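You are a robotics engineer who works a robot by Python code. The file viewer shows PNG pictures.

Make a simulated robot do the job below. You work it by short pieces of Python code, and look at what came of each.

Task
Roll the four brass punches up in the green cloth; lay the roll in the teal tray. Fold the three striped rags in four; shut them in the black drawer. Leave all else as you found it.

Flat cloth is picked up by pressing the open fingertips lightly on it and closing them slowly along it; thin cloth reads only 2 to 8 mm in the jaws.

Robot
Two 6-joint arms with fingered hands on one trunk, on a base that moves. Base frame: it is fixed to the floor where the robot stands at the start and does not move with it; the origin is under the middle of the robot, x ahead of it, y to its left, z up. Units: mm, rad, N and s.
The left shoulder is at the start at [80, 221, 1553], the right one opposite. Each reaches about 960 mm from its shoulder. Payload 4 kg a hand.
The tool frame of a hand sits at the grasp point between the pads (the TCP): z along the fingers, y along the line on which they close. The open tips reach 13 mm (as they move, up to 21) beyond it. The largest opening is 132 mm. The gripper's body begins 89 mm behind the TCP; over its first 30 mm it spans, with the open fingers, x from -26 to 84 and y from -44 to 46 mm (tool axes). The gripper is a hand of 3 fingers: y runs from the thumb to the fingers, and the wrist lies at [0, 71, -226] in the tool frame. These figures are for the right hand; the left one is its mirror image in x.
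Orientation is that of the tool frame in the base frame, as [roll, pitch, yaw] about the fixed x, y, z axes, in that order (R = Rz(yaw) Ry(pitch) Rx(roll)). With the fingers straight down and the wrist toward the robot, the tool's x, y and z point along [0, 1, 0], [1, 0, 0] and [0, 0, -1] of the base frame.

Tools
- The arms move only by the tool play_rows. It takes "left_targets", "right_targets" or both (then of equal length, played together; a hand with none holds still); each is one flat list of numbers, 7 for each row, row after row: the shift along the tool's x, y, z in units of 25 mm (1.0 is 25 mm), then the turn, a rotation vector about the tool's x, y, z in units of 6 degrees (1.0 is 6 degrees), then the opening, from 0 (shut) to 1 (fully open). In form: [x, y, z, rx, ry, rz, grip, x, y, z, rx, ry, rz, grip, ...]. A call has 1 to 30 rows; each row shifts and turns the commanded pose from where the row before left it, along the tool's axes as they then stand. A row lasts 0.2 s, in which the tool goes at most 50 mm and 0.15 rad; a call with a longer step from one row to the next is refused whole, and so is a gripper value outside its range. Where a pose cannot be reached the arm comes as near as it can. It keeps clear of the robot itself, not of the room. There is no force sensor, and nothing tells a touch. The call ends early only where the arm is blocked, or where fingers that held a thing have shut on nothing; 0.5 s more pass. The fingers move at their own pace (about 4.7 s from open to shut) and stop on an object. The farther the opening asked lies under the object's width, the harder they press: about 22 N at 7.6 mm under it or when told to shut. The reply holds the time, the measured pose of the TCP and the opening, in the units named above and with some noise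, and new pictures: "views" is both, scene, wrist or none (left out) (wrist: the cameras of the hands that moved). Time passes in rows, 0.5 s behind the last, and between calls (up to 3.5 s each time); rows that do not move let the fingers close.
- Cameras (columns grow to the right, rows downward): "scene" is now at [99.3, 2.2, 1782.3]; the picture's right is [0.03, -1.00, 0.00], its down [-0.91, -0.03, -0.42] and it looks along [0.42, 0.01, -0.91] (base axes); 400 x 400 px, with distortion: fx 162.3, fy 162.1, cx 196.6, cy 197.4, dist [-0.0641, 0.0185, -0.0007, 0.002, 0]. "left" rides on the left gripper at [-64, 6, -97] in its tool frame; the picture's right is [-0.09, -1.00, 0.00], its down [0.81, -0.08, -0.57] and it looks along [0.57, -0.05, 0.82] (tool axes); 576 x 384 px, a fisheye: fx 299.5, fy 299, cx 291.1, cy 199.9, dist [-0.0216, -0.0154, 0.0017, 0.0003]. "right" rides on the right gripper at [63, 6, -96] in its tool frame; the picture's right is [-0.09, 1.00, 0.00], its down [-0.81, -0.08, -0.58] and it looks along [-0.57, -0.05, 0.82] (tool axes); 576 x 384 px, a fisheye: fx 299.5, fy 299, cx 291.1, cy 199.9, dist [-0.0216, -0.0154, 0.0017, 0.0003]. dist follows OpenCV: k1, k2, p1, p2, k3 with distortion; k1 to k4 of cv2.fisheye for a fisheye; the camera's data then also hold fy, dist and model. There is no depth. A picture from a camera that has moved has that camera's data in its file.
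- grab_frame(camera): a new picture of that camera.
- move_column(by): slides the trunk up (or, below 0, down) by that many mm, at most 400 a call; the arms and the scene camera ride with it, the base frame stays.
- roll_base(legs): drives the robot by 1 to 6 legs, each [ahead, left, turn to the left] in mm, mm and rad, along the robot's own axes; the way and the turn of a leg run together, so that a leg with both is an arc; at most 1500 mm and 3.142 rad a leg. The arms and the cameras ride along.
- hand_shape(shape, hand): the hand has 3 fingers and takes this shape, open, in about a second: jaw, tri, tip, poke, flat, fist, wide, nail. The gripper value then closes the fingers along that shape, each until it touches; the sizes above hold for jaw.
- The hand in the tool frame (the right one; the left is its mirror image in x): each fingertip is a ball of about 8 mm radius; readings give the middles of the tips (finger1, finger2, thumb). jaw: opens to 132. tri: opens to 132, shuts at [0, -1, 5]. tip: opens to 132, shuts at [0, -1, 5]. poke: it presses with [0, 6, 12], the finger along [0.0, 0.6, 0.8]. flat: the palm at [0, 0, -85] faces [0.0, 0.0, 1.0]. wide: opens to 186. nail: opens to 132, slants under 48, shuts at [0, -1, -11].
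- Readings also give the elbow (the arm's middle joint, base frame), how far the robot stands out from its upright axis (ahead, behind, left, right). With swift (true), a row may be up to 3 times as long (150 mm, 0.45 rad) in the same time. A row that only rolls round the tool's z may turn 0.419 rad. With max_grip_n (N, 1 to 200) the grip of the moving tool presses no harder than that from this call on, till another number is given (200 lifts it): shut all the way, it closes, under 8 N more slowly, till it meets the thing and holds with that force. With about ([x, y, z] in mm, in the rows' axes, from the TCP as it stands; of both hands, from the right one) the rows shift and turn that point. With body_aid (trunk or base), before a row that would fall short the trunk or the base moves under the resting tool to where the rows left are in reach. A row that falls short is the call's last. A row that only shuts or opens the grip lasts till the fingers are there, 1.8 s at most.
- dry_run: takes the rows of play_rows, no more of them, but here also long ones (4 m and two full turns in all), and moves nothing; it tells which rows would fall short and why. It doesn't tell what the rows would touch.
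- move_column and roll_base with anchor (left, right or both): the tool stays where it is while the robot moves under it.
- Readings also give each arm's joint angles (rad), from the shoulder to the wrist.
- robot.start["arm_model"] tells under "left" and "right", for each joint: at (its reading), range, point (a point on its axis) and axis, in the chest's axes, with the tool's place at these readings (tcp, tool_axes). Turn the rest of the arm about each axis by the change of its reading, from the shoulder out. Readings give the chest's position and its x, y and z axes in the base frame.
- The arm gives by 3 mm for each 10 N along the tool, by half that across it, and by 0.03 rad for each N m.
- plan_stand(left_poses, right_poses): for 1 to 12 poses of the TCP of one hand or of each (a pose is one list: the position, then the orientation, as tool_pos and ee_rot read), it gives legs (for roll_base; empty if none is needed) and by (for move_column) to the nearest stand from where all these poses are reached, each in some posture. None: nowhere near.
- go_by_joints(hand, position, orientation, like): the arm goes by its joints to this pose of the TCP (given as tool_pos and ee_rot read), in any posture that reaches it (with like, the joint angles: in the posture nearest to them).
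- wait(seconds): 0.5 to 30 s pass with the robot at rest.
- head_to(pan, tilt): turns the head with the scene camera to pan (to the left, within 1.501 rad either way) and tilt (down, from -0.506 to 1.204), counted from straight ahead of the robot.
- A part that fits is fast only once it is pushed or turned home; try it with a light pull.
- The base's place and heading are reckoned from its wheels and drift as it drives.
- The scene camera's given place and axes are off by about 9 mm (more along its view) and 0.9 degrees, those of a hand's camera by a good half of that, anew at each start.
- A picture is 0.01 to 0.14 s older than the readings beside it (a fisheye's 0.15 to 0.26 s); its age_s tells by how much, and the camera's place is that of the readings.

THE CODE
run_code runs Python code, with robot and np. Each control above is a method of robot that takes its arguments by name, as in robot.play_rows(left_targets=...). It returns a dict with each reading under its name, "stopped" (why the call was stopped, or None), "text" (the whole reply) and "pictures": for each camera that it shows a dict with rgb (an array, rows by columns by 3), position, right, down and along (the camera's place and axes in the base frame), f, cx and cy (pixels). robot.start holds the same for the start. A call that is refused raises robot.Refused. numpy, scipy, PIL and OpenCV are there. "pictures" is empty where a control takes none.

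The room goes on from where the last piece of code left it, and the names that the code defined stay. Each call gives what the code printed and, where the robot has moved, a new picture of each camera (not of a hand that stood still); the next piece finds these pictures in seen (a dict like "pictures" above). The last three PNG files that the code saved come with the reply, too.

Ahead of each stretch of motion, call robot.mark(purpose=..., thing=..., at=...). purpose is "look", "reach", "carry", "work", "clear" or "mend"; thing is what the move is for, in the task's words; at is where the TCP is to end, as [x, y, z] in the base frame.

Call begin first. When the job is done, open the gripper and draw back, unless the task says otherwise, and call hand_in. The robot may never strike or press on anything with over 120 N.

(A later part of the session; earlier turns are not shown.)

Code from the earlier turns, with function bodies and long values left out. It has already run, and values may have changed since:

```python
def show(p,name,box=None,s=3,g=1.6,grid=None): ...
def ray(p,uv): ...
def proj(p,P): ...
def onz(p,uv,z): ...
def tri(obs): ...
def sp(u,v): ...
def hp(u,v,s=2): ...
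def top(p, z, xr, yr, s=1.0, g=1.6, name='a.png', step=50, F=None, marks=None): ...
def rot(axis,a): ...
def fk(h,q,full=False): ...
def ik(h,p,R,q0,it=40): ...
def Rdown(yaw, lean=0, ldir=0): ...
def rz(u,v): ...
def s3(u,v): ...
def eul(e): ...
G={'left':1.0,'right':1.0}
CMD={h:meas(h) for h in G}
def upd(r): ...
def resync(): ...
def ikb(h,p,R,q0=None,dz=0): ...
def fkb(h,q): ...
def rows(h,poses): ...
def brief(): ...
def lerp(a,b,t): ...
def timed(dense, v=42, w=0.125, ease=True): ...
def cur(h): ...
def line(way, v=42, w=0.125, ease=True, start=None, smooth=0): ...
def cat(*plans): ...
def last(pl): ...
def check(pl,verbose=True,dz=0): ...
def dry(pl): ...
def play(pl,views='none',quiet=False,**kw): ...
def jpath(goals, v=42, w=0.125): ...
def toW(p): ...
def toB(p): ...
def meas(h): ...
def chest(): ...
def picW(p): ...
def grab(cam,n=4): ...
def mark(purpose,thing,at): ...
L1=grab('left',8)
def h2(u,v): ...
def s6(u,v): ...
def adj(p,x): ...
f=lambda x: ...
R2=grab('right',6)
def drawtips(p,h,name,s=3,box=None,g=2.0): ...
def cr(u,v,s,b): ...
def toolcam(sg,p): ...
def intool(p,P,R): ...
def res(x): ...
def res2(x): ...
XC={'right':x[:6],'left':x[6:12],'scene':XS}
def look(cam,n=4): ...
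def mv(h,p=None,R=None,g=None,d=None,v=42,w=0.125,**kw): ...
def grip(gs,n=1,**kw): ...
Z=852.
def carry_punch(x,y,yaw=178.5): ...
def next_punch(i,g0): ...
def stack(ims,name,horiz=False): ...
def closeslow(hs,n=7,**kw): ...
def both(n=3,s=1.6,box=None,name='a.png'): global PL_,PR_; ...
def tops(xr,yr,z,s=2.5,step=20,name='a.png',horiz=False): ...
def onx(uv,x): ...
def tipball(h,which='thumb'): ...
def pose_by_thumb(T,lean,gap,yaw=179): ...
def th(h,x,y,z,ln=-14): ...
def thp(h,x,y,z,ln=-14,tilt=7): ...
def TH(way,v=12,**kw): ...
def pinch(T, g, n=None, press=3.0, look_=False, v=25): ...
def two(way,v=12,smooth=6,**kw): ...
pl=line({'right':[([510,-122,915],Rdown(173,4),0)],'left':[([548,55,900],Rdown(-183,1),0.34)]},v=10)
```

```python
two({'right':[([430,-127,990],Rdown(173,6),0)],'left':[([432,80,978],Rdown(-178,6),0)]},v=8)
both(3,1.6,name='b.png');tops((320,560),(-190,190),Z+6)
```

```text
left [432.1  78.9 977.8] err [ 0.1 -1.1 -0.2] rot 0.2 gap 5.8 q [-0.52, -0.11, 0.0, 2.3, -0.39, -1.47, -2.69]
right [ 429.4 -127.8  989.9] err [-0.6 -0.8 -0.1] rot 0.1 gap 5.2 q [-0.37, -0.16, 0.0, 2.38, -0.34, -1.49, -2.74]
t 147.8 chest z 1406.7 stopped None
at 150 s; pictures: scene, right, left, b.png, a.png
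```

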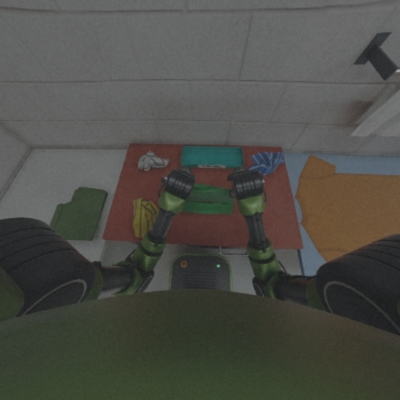

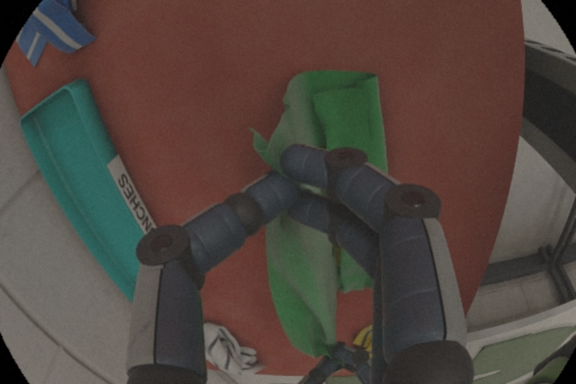

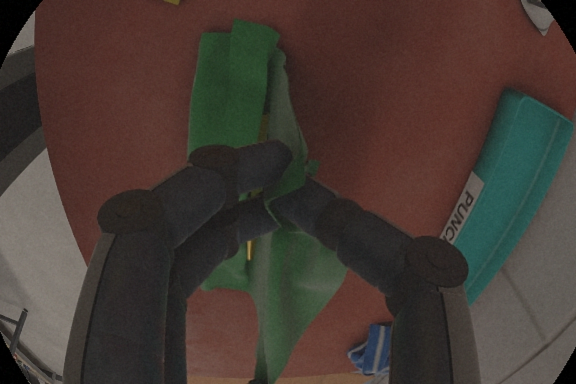

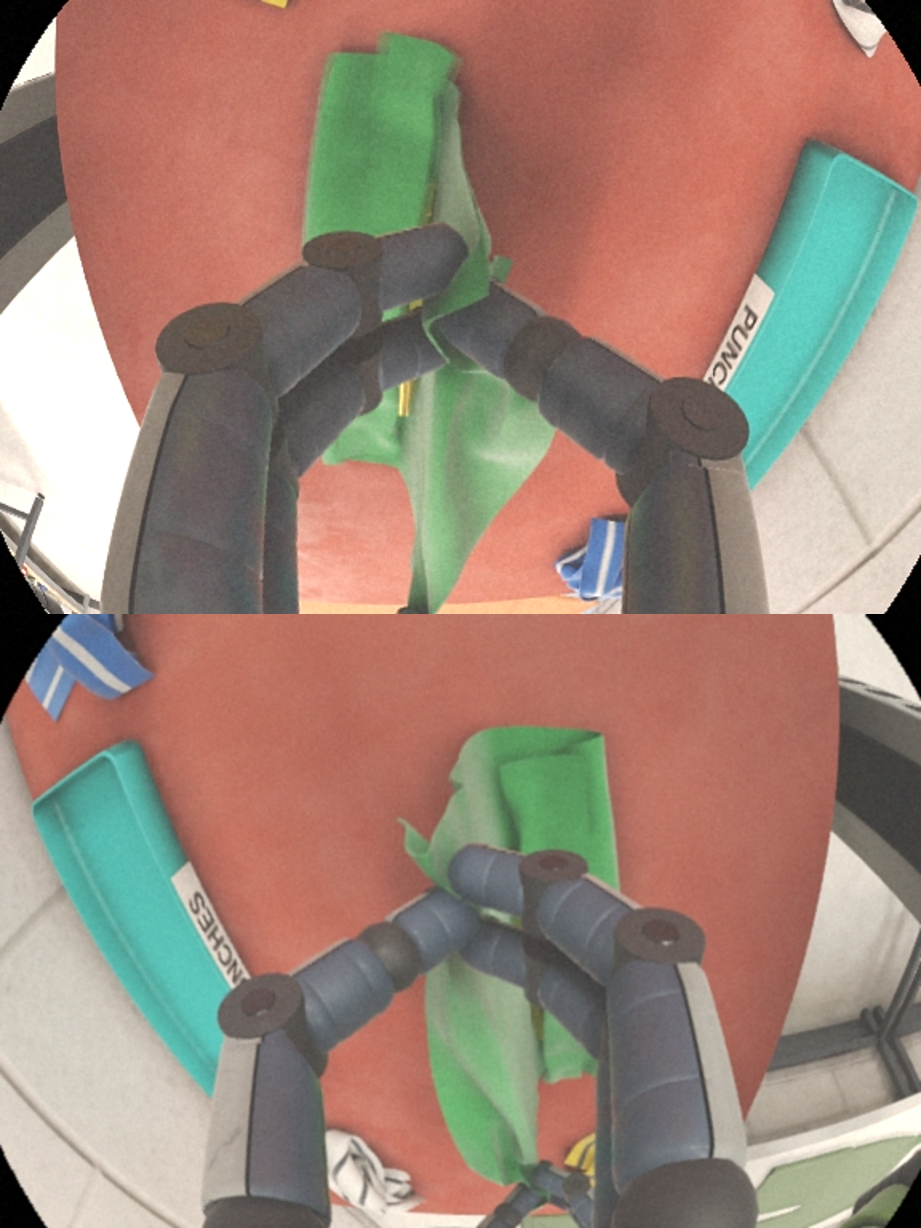

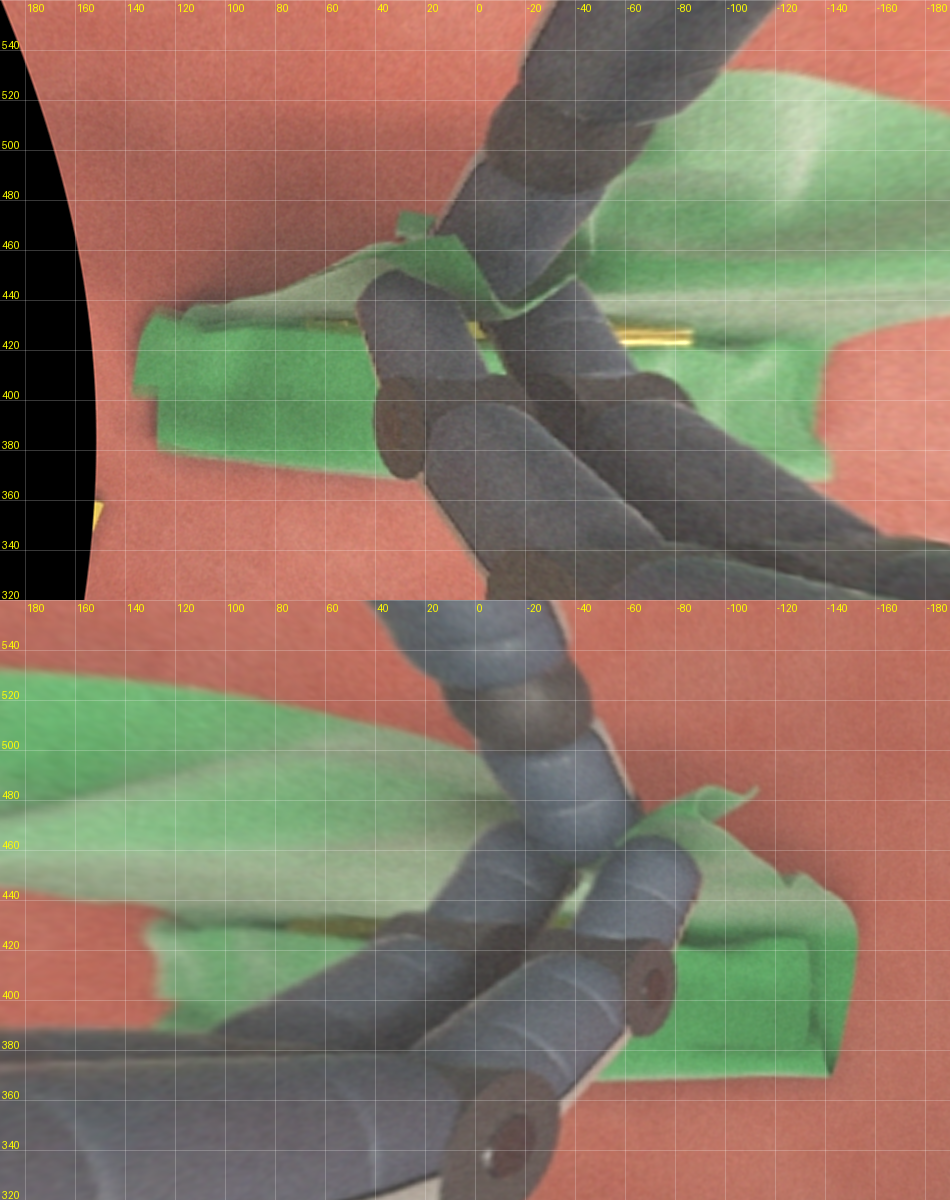

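```python
mark('work','green cloth',[332,-127,873])
way={'right':[],'left':[]}
for a in (75,55,35,18,4):
    for h,L,y,yw in (('right',119,-127,173),('left',107,80,-178)):
        L2=L-np.radians(90-a)*9-2;ln=6+(90-a)/86*24
        tip=np.array([431-L2*np.cos(np.radians(a)),y,860+L2*np.sin(np.radians(a))+(a/90)*0])
        R=Rdown(yw,ln);way[h].append((tip-R@[0,5,9]+[0,0,2],R,0))
for h in way: print([w[0].round().tolist() for w in way[h]])
two(way,v=14,smooth=8)
both(3,1.6,name='b.png');tops((260,500),(-190,190),Z+8)
```

```text
[[405.0, -128.0, 982.0], [369.0, -128.0, 963.0], [344.0, -128.0, 934.0], [331.0, -128.0, 905.0], [328.0, -128.0, 879.0]]
[[408.0, 80.0, 971.0], [376.0, 80.0, 954.0], [353.0, 80.0, 927.0], [342.0, 80.0, 901.0], [340.0, 80.0, 879.0]]
left [338.7  79.5 879.7] err [-0.8 -0.6  1. ] rot 0.2 gap 5.7 q [-1.05, -0.58, 0.0, 2.16, -1.17, -1.12, -1.75]
right [ 326.9 -127.9  879.9] err [-0.7 -0.3  0.4] rot 0.4 gap 4.8 q [-0.93, -0.71, 0.0, 2.22, -1.2, -1.04, -1.65]
t 154.5 chest z 1406.7 stopped None
at 155 s; pictures: scene, right, left, b.png, a.png
```

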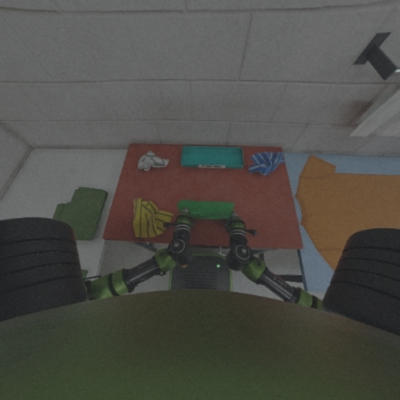

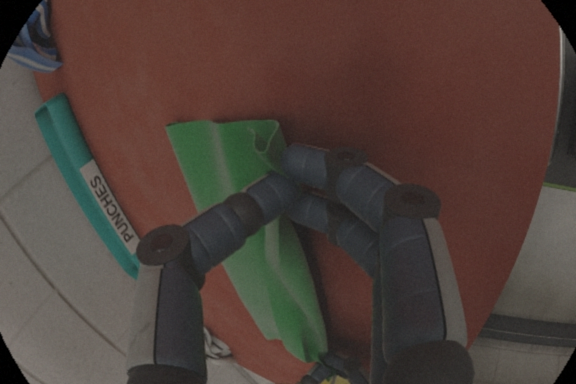

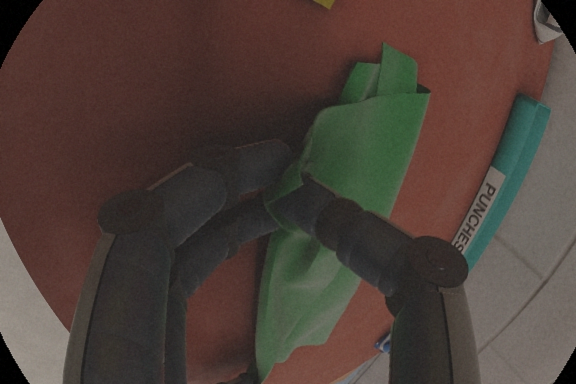

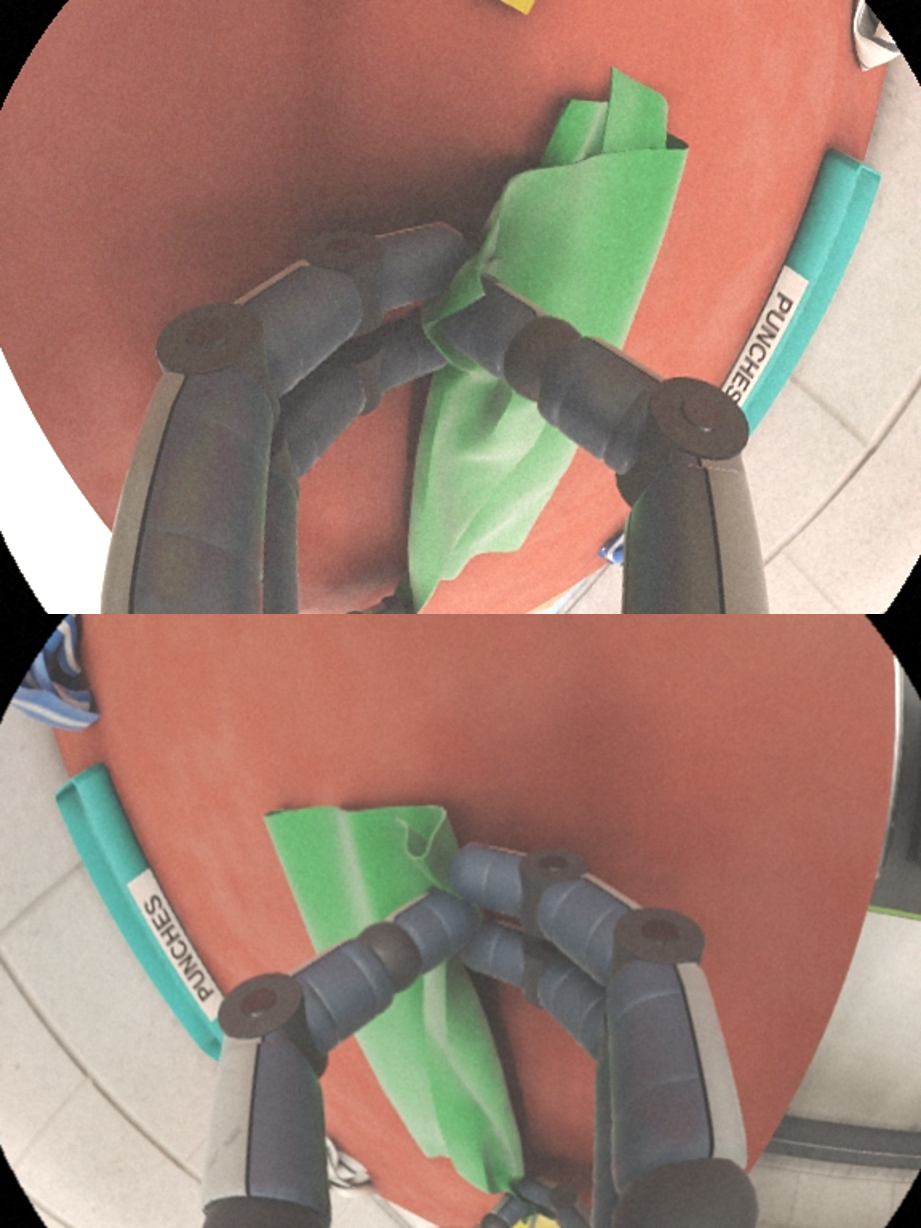

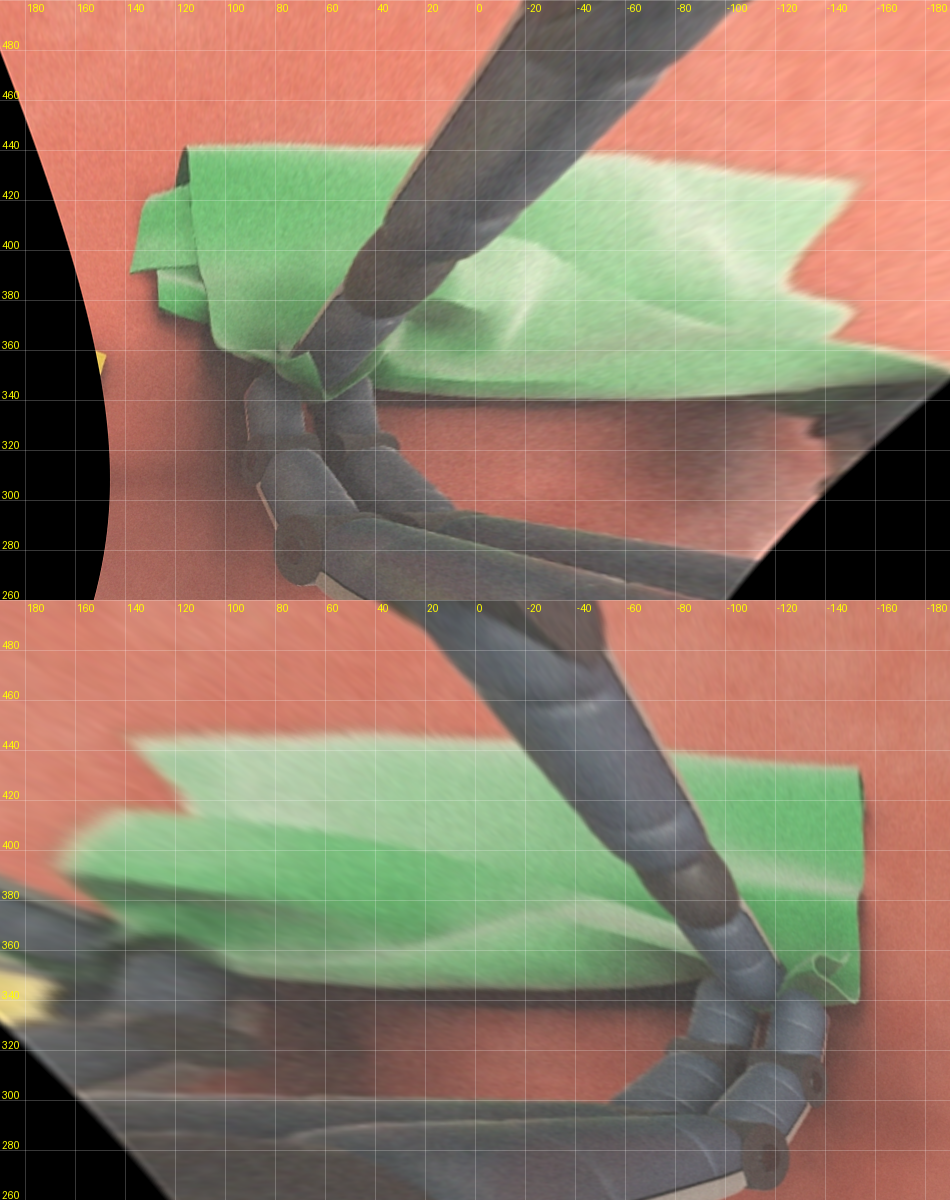

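```python
two({'right':[([319,-127,873],Rdown(173,30),0)],'left':[([328,88,873],Rdown(-178,30),0)]},v=5,quiet=True)
mark('clear','green cloth',[300,-127,905])
pl={h:[(CMD[h][0]+[0,0,dz],CMD[h][1],0.24) for dz in (1,2,3,4,5,6)] for h in G}
pl=cat(pl,line({h:[(CMD[h][0]+[-22,0,30],CMD[h][1],0.3)] for h in G},v=10,start=last(pl)));play(pl,quiet=True)
mark('reach','the roll',[410,-125,915])
two({'right':[([340,-126,925],Rdown(175,15),0.36),([405,-125,915],Rdown(177,0),0.36)],'left':[([345,95,925],Rdown(-178,15),0.36),([410,98,915],Rdown(-179,0),0.36)]},v=25)
both(3,1.6,name='b.png');tops((260,500),(-190,190),Z+8)
```

```text
left [409.   97.4 915.7] err [-1.  -0.6  0.7] rot 0.3 gap 47.2 q [-0.46, -0.2, 0.0, 2.21, -0.31, -1.38, -2.7]
right [ 405.5 -125.3  915.6] err [ 0.5 -0.3  0.6] rot 0.3 gap 46.4 q [-0.36, -0.25, 0.0, 2.25, -0.27, -1.35, -2.75]
t 160.9 chest z 1406.8 stopped None
at 161 s; pictures: scene, right, left, b.png, a.png
```

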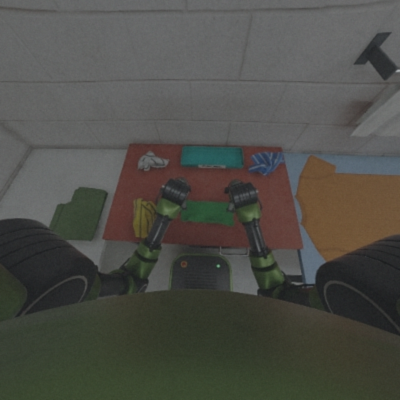

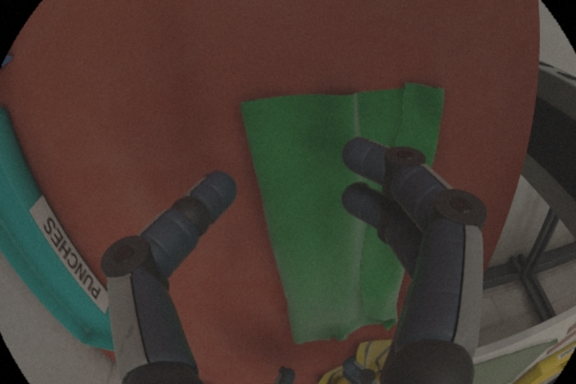

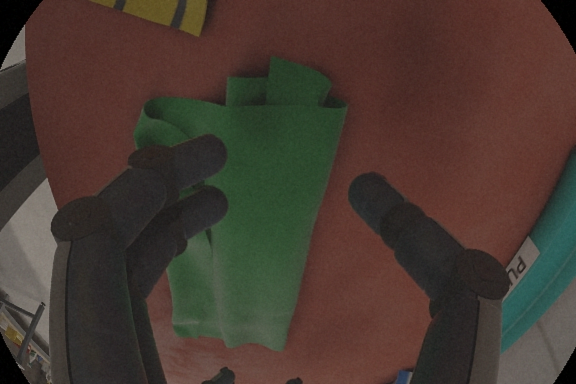

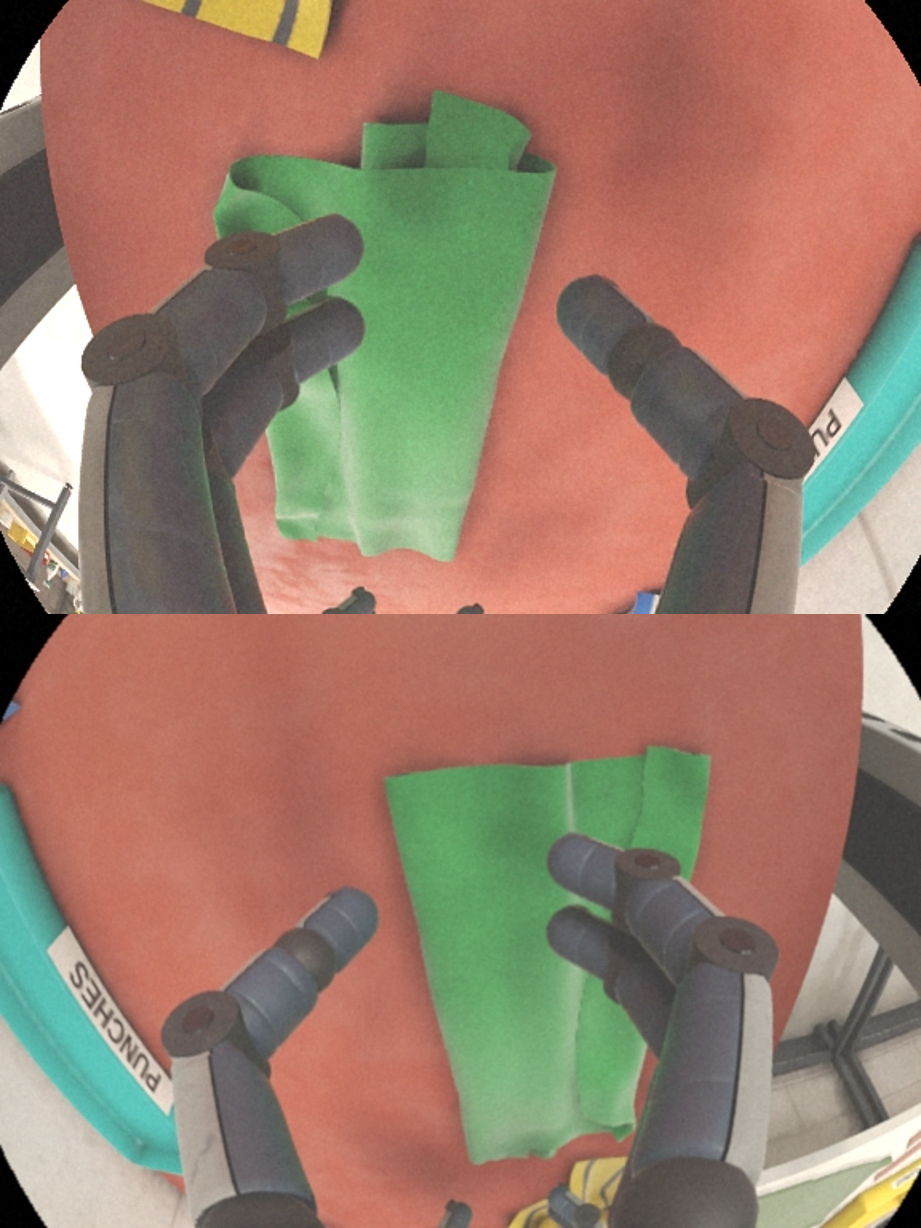

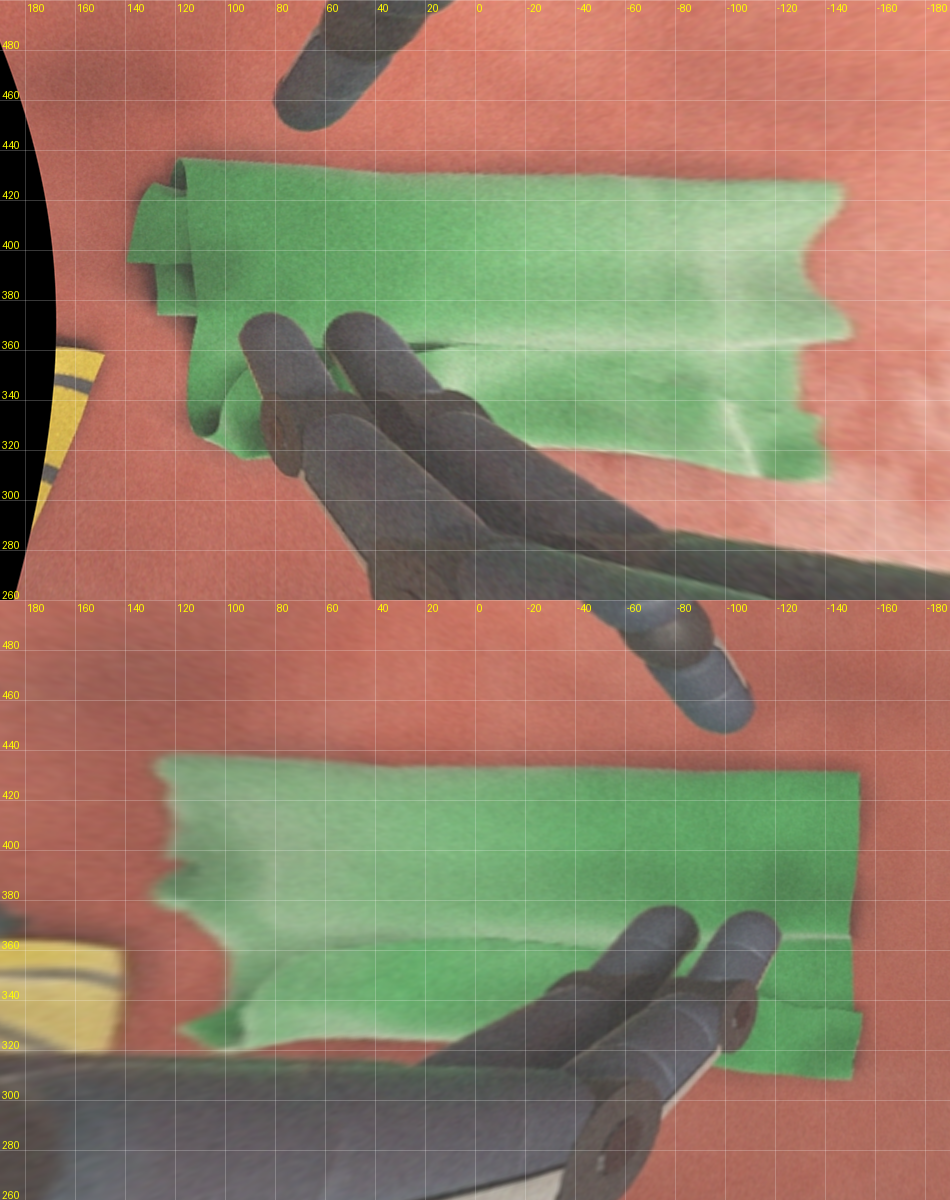

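```python
a2=adj(R2,XC['right']);l2=adj(L2,XC['left']);S=look('scene',10)
for nm,z in (('a.png',Z+32),):
    stack([top(a2,z,(600,830),(-280,180),2.4,2.2,name=None,step=20),top(l2,z,(600,830),(-280,180),2.4,2.3,name=None,step=20),top(S,z,(600,830),(-280,180),2.4,2.0,name=None,step=20)],nm)
stack([top(a2,Z,(600,830),(-280,180),2.4,2.2,name=None,step=20),top(l2,Z,(600,830),(-280,180),2.4,2.3,name=None,step=20)],'b.png')
```

```text
Traceback (most recent call last):
  File "code60", line 2, in <module>
    a2=adj(R2,XC['right']);l2=adj(L2,XC['left']);S=look('scene',10)
                              ~~~^^^^^^^^^^^^^^^
  File "code13", line 7, in adj
    q=dict(p);M=np.array([p['right'],p['down'],p['along']]).T;M2=M@Rot.from_rotvec(np.radians(x[3:6])).as_matrix()
TypeError: 'numpy.float64' object is not iterable
at 161 s; pictures: none, as the robot has not moved
```

```python
a2=adj(R2,XC['right']);l1=adj(L1,XC['left']);S=look('scene',10)
z=Z+32
stack([top(a2,z,(600,830),(-280,180),2.4,2.2,name=None,step=20),top(l1,z,(600,830),(-280,180),2.4,2.3,name=None,step=20),top(S,z,(600,830),(-280,180),2.4,2.0,name=None,step=20)],'a.png')
stack([top(a2,Z,(600,830),(-280,180),2.4,2.2,name=None,step=20),top(l1,Z,(600,830),(-280,180),2.4,2.3,name=None,step=20)],'b.png')
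```

```text
at 161 s; pictures: a.png, b.png
```

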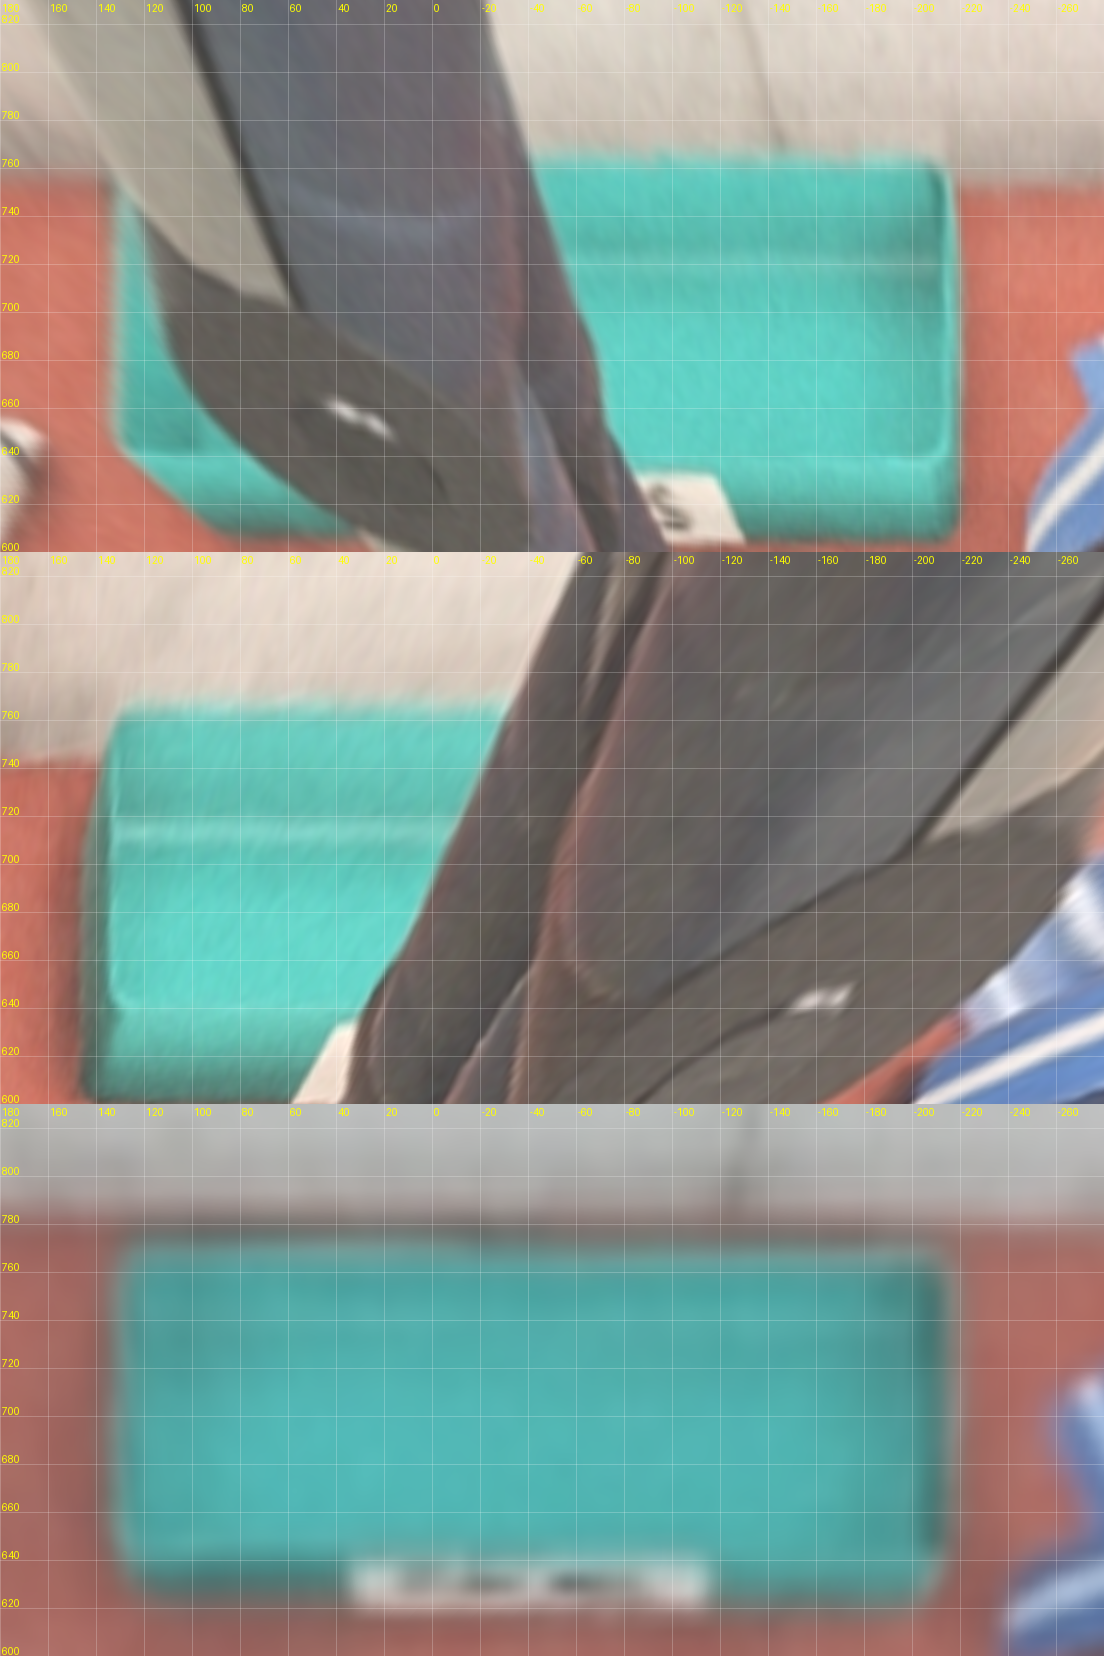

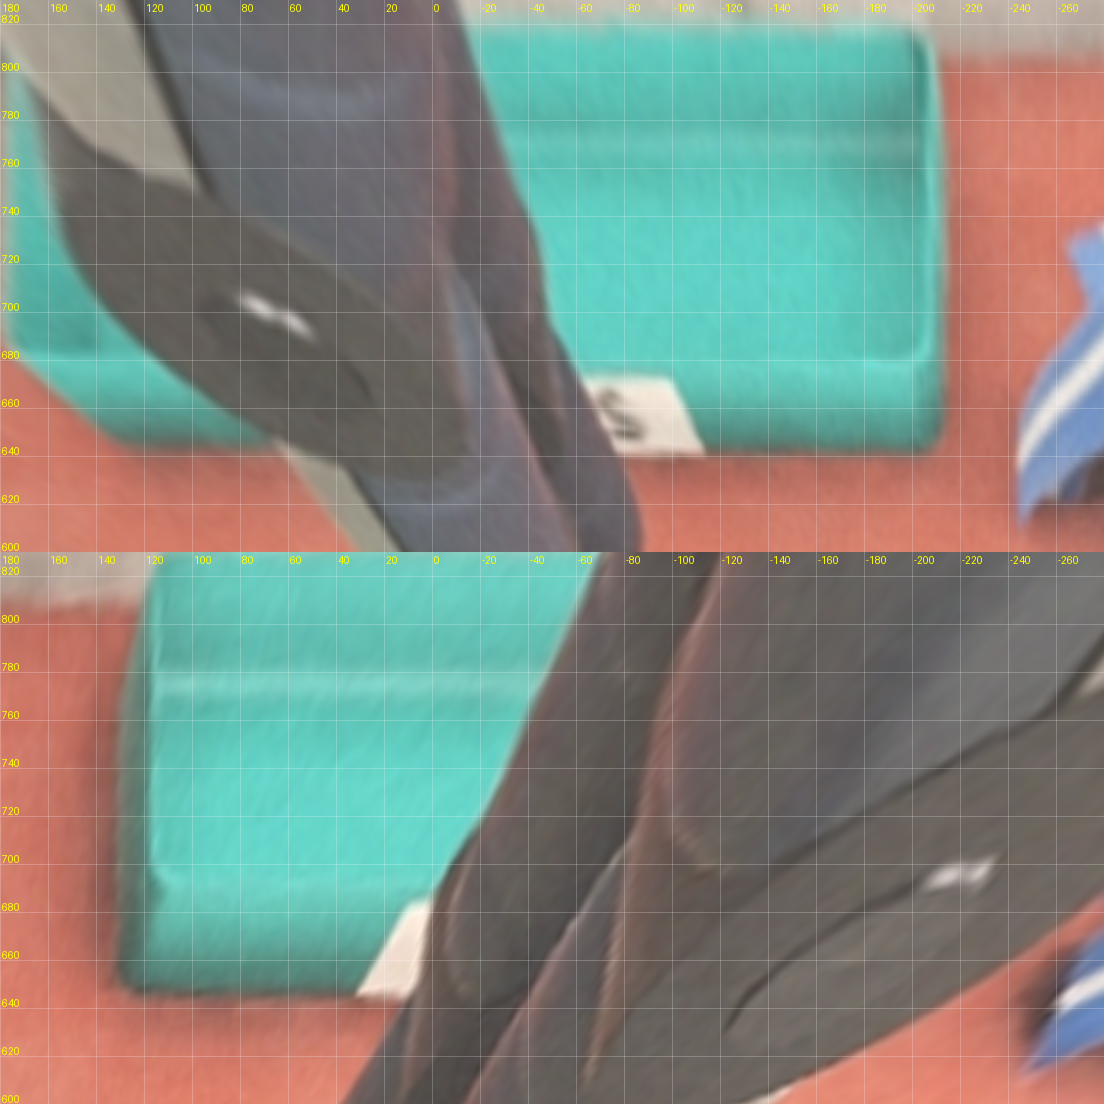

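```python
mark('reach','the roll',[409,-122,863])
pinch({'right':(409,-122,178,0.5),'left':(413,97,-180,0.5)},0.40,press=3.5)
mark('carry','the roll',[700,-155,875])
two({'right':[([409,-121,875],Rdown(178,0),0),([409,-117,900],Rdown(178,0),0)],'left':[([413,96,875],Rdown(-180,0),0),([413,92,900],Rdown(-180,0),0)]},v=7)
both(3,1.6)
```

```text
left [412.9  96.1 864.7] err [-0.1 -0.9  2.7] rot 0.1 gap 52.6 q [-0.45, -0.22, 0.0, 2.07, -0.29, -1.23, -2.69]
right [ 409.8 -122.3  865.2] err [ 0.8 -0.3  3.2] rot 0.3 gap 52.6 q [-0.36, -0.26, 0.0, 2.11, -0.26, -1.22, -2.74]
t 162.7 chest z 1407.0 stopped None
left [412.4  95.9 863.8] err [-0.6 -1.1  1.8] rot 0.2 gap 12.2 q [-0.45, -0.22, 0.0, 2.07, -0.3, -1.23, -2.68]
right [ 409.7 -122.2  863.6] err [ 0.7 -0.2  1.6] rot 0.3 gap 8.8 q [-0.35, -0.26, 0.0, 2.1, -0.26, -1.21, -2.74]
t 166.2 chest z 1406.8 stopped None
left [413.   91.5 900.7] err [-0.  -0.5  0.7] rot 0.2 gap 10.7 q [-0.47, -0.2, 0.0, 2.16, -0.3, -1.33, -2.7]
right [ 409.7 -117.1  899.5] err [ 0.7 -0.1 -0.5] rot 0.2 gap 8.2 q [-0.38, -0.25, 0.0, 2.2, -0.27, -1.3, -2.74]
t 168.6 chest z 1406.7 stopped None
at 169 s; pictures: scene, right, left, a.png
```

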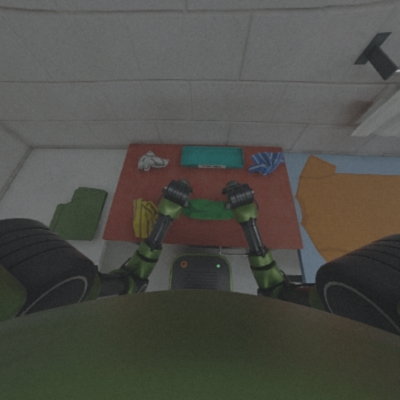

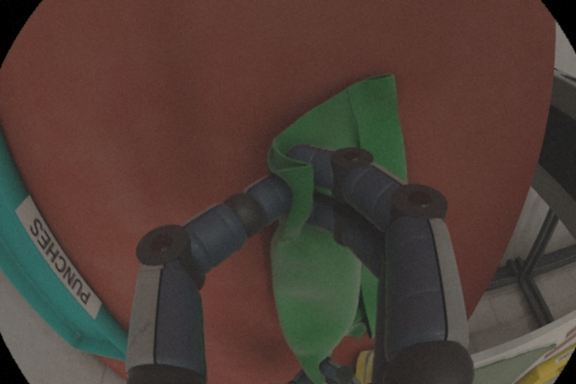

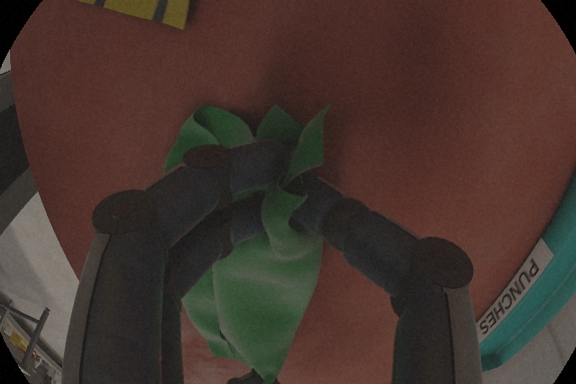

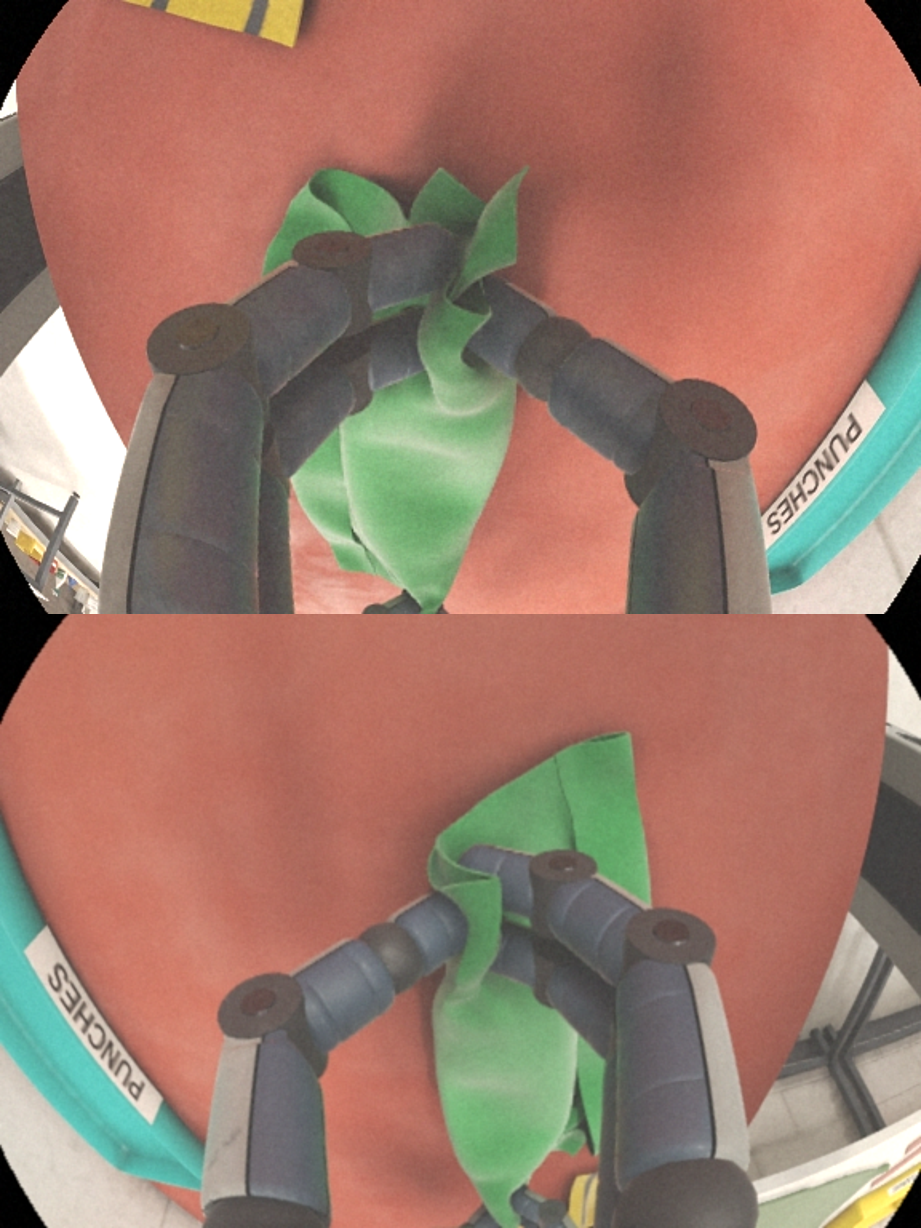

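```python
two({'right':[([415,-117,940],Rdown(178,0),0),([440,-120,1000],Rdown(178,0),0)],'left':[([417,90,940],Rdown(-180,0),0),([441,86,1000],Rdown(-180,0),0)]},v=14)
both(3,1.6);show(look('scene',6),'b.png',(130,150,280,260),6,2)
```

```text
left [ 440.5   85.3 1000.2] err [-0.5 -0.7  0.2] rot 0.3 gap 10.2 q [-0.45, -0.0, 0.0, 2.29, -0.28, -1.64, -2.81]
right [ 440.9 -120.9  999.3] err [ 0.9 -0.9 -0.7] rot 0.2 gap 8.2 q [-0.33, -0.05, 0.0, 2.33, -0.23, -1.62, -2.86]
t 171.5 chest z 1406.7 stopped None
at 173 s; pictures: scene, right, left, a.png, b.png
```

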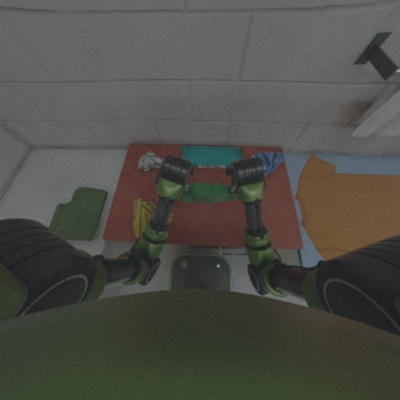

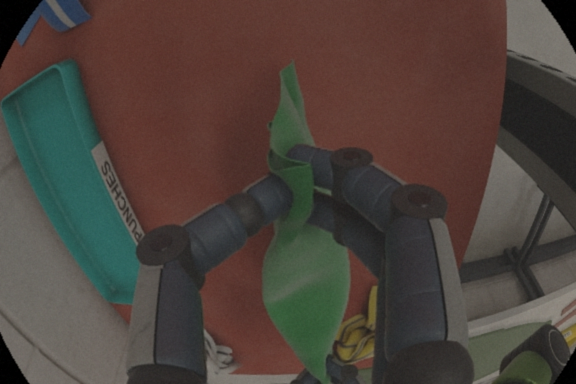

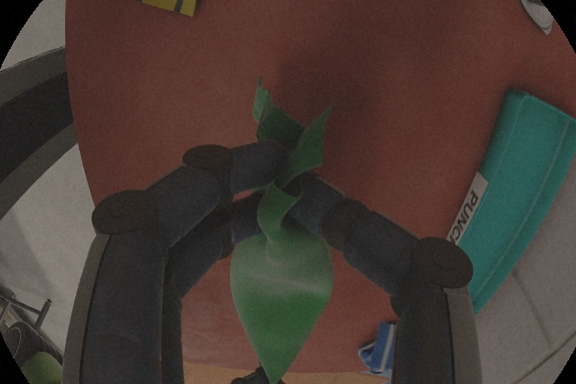

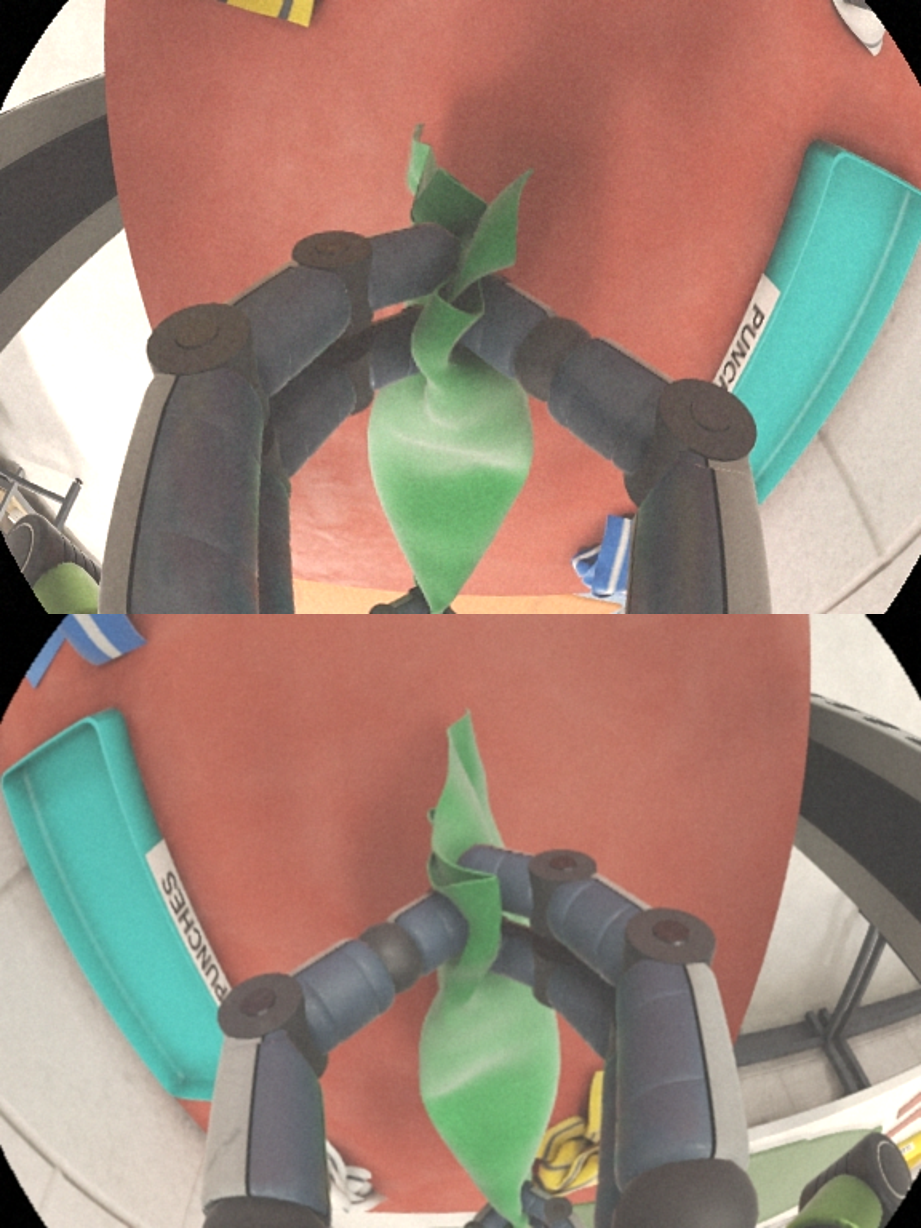

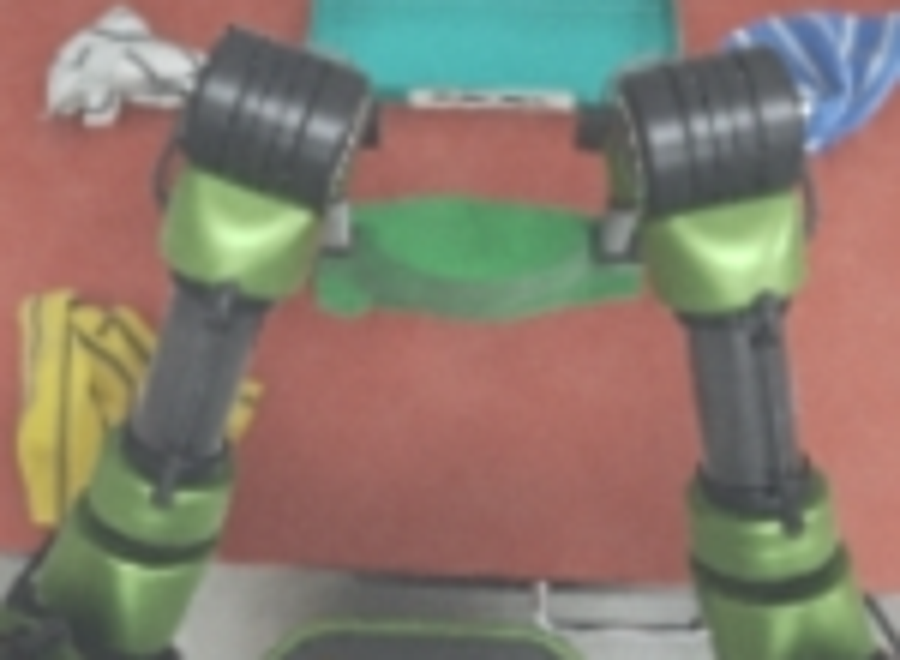

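```python
S=look('scene',8)
def onplane(p,uv,ax,val):
    d=ray(p,uv);o=p['position'];return o+d*((val-o[ax])/d[:,ax])[:,None]
for x in (410,420,430): print(x,onplane(S,[cr(480,320,6,(130,150)),cr(340,316,6,(130,150)),cr(600,298,6,(130,150))],0,x).round().tolist())
print(tri([(S,cr(325,312,6,(130,150))),(PL_,(262,78))]))
d=ray(PR_,[(291,62)])[0];print([ (PR_['position']+d*t).round() for t in (150,180,210)])
d=ray(PL_,[(262,78)])[0];print([ (PL_['position']+d*t).round() for t in (150,180,210)])
stack([show(PL_,'a.png',(200,50,380,230),5,2.4),show(PR_,'a.png',(200,50,380,230),5,2.1)],'a.png',True)
```

```text
410 [[410.0, -32.0, 889.0], [410.0, 82.0, 890.0], [410.0, -120.0, 940.0]]
420 [[420.0, -33.0, 865.0], [420.0, 85.0, 865.0], [420.0, -124.0, 917.0]]
430 [[430.0, -34.0, 841.0], [430.0, 87.0, 841.0], [430.0, -129.0, 895.0]]
(array([419.1,  98.5, 872.3]), [2.1, 2.1])
[array([ 434., -171.,  961.]), array([ 435., -166.,  932.]), array([ 435., -162.,  902.])]
[array([424., 116., 948.]), array([422., 110., 918.]), array([419., 104., 889.])]
at 173 s; pictures: a.png
```

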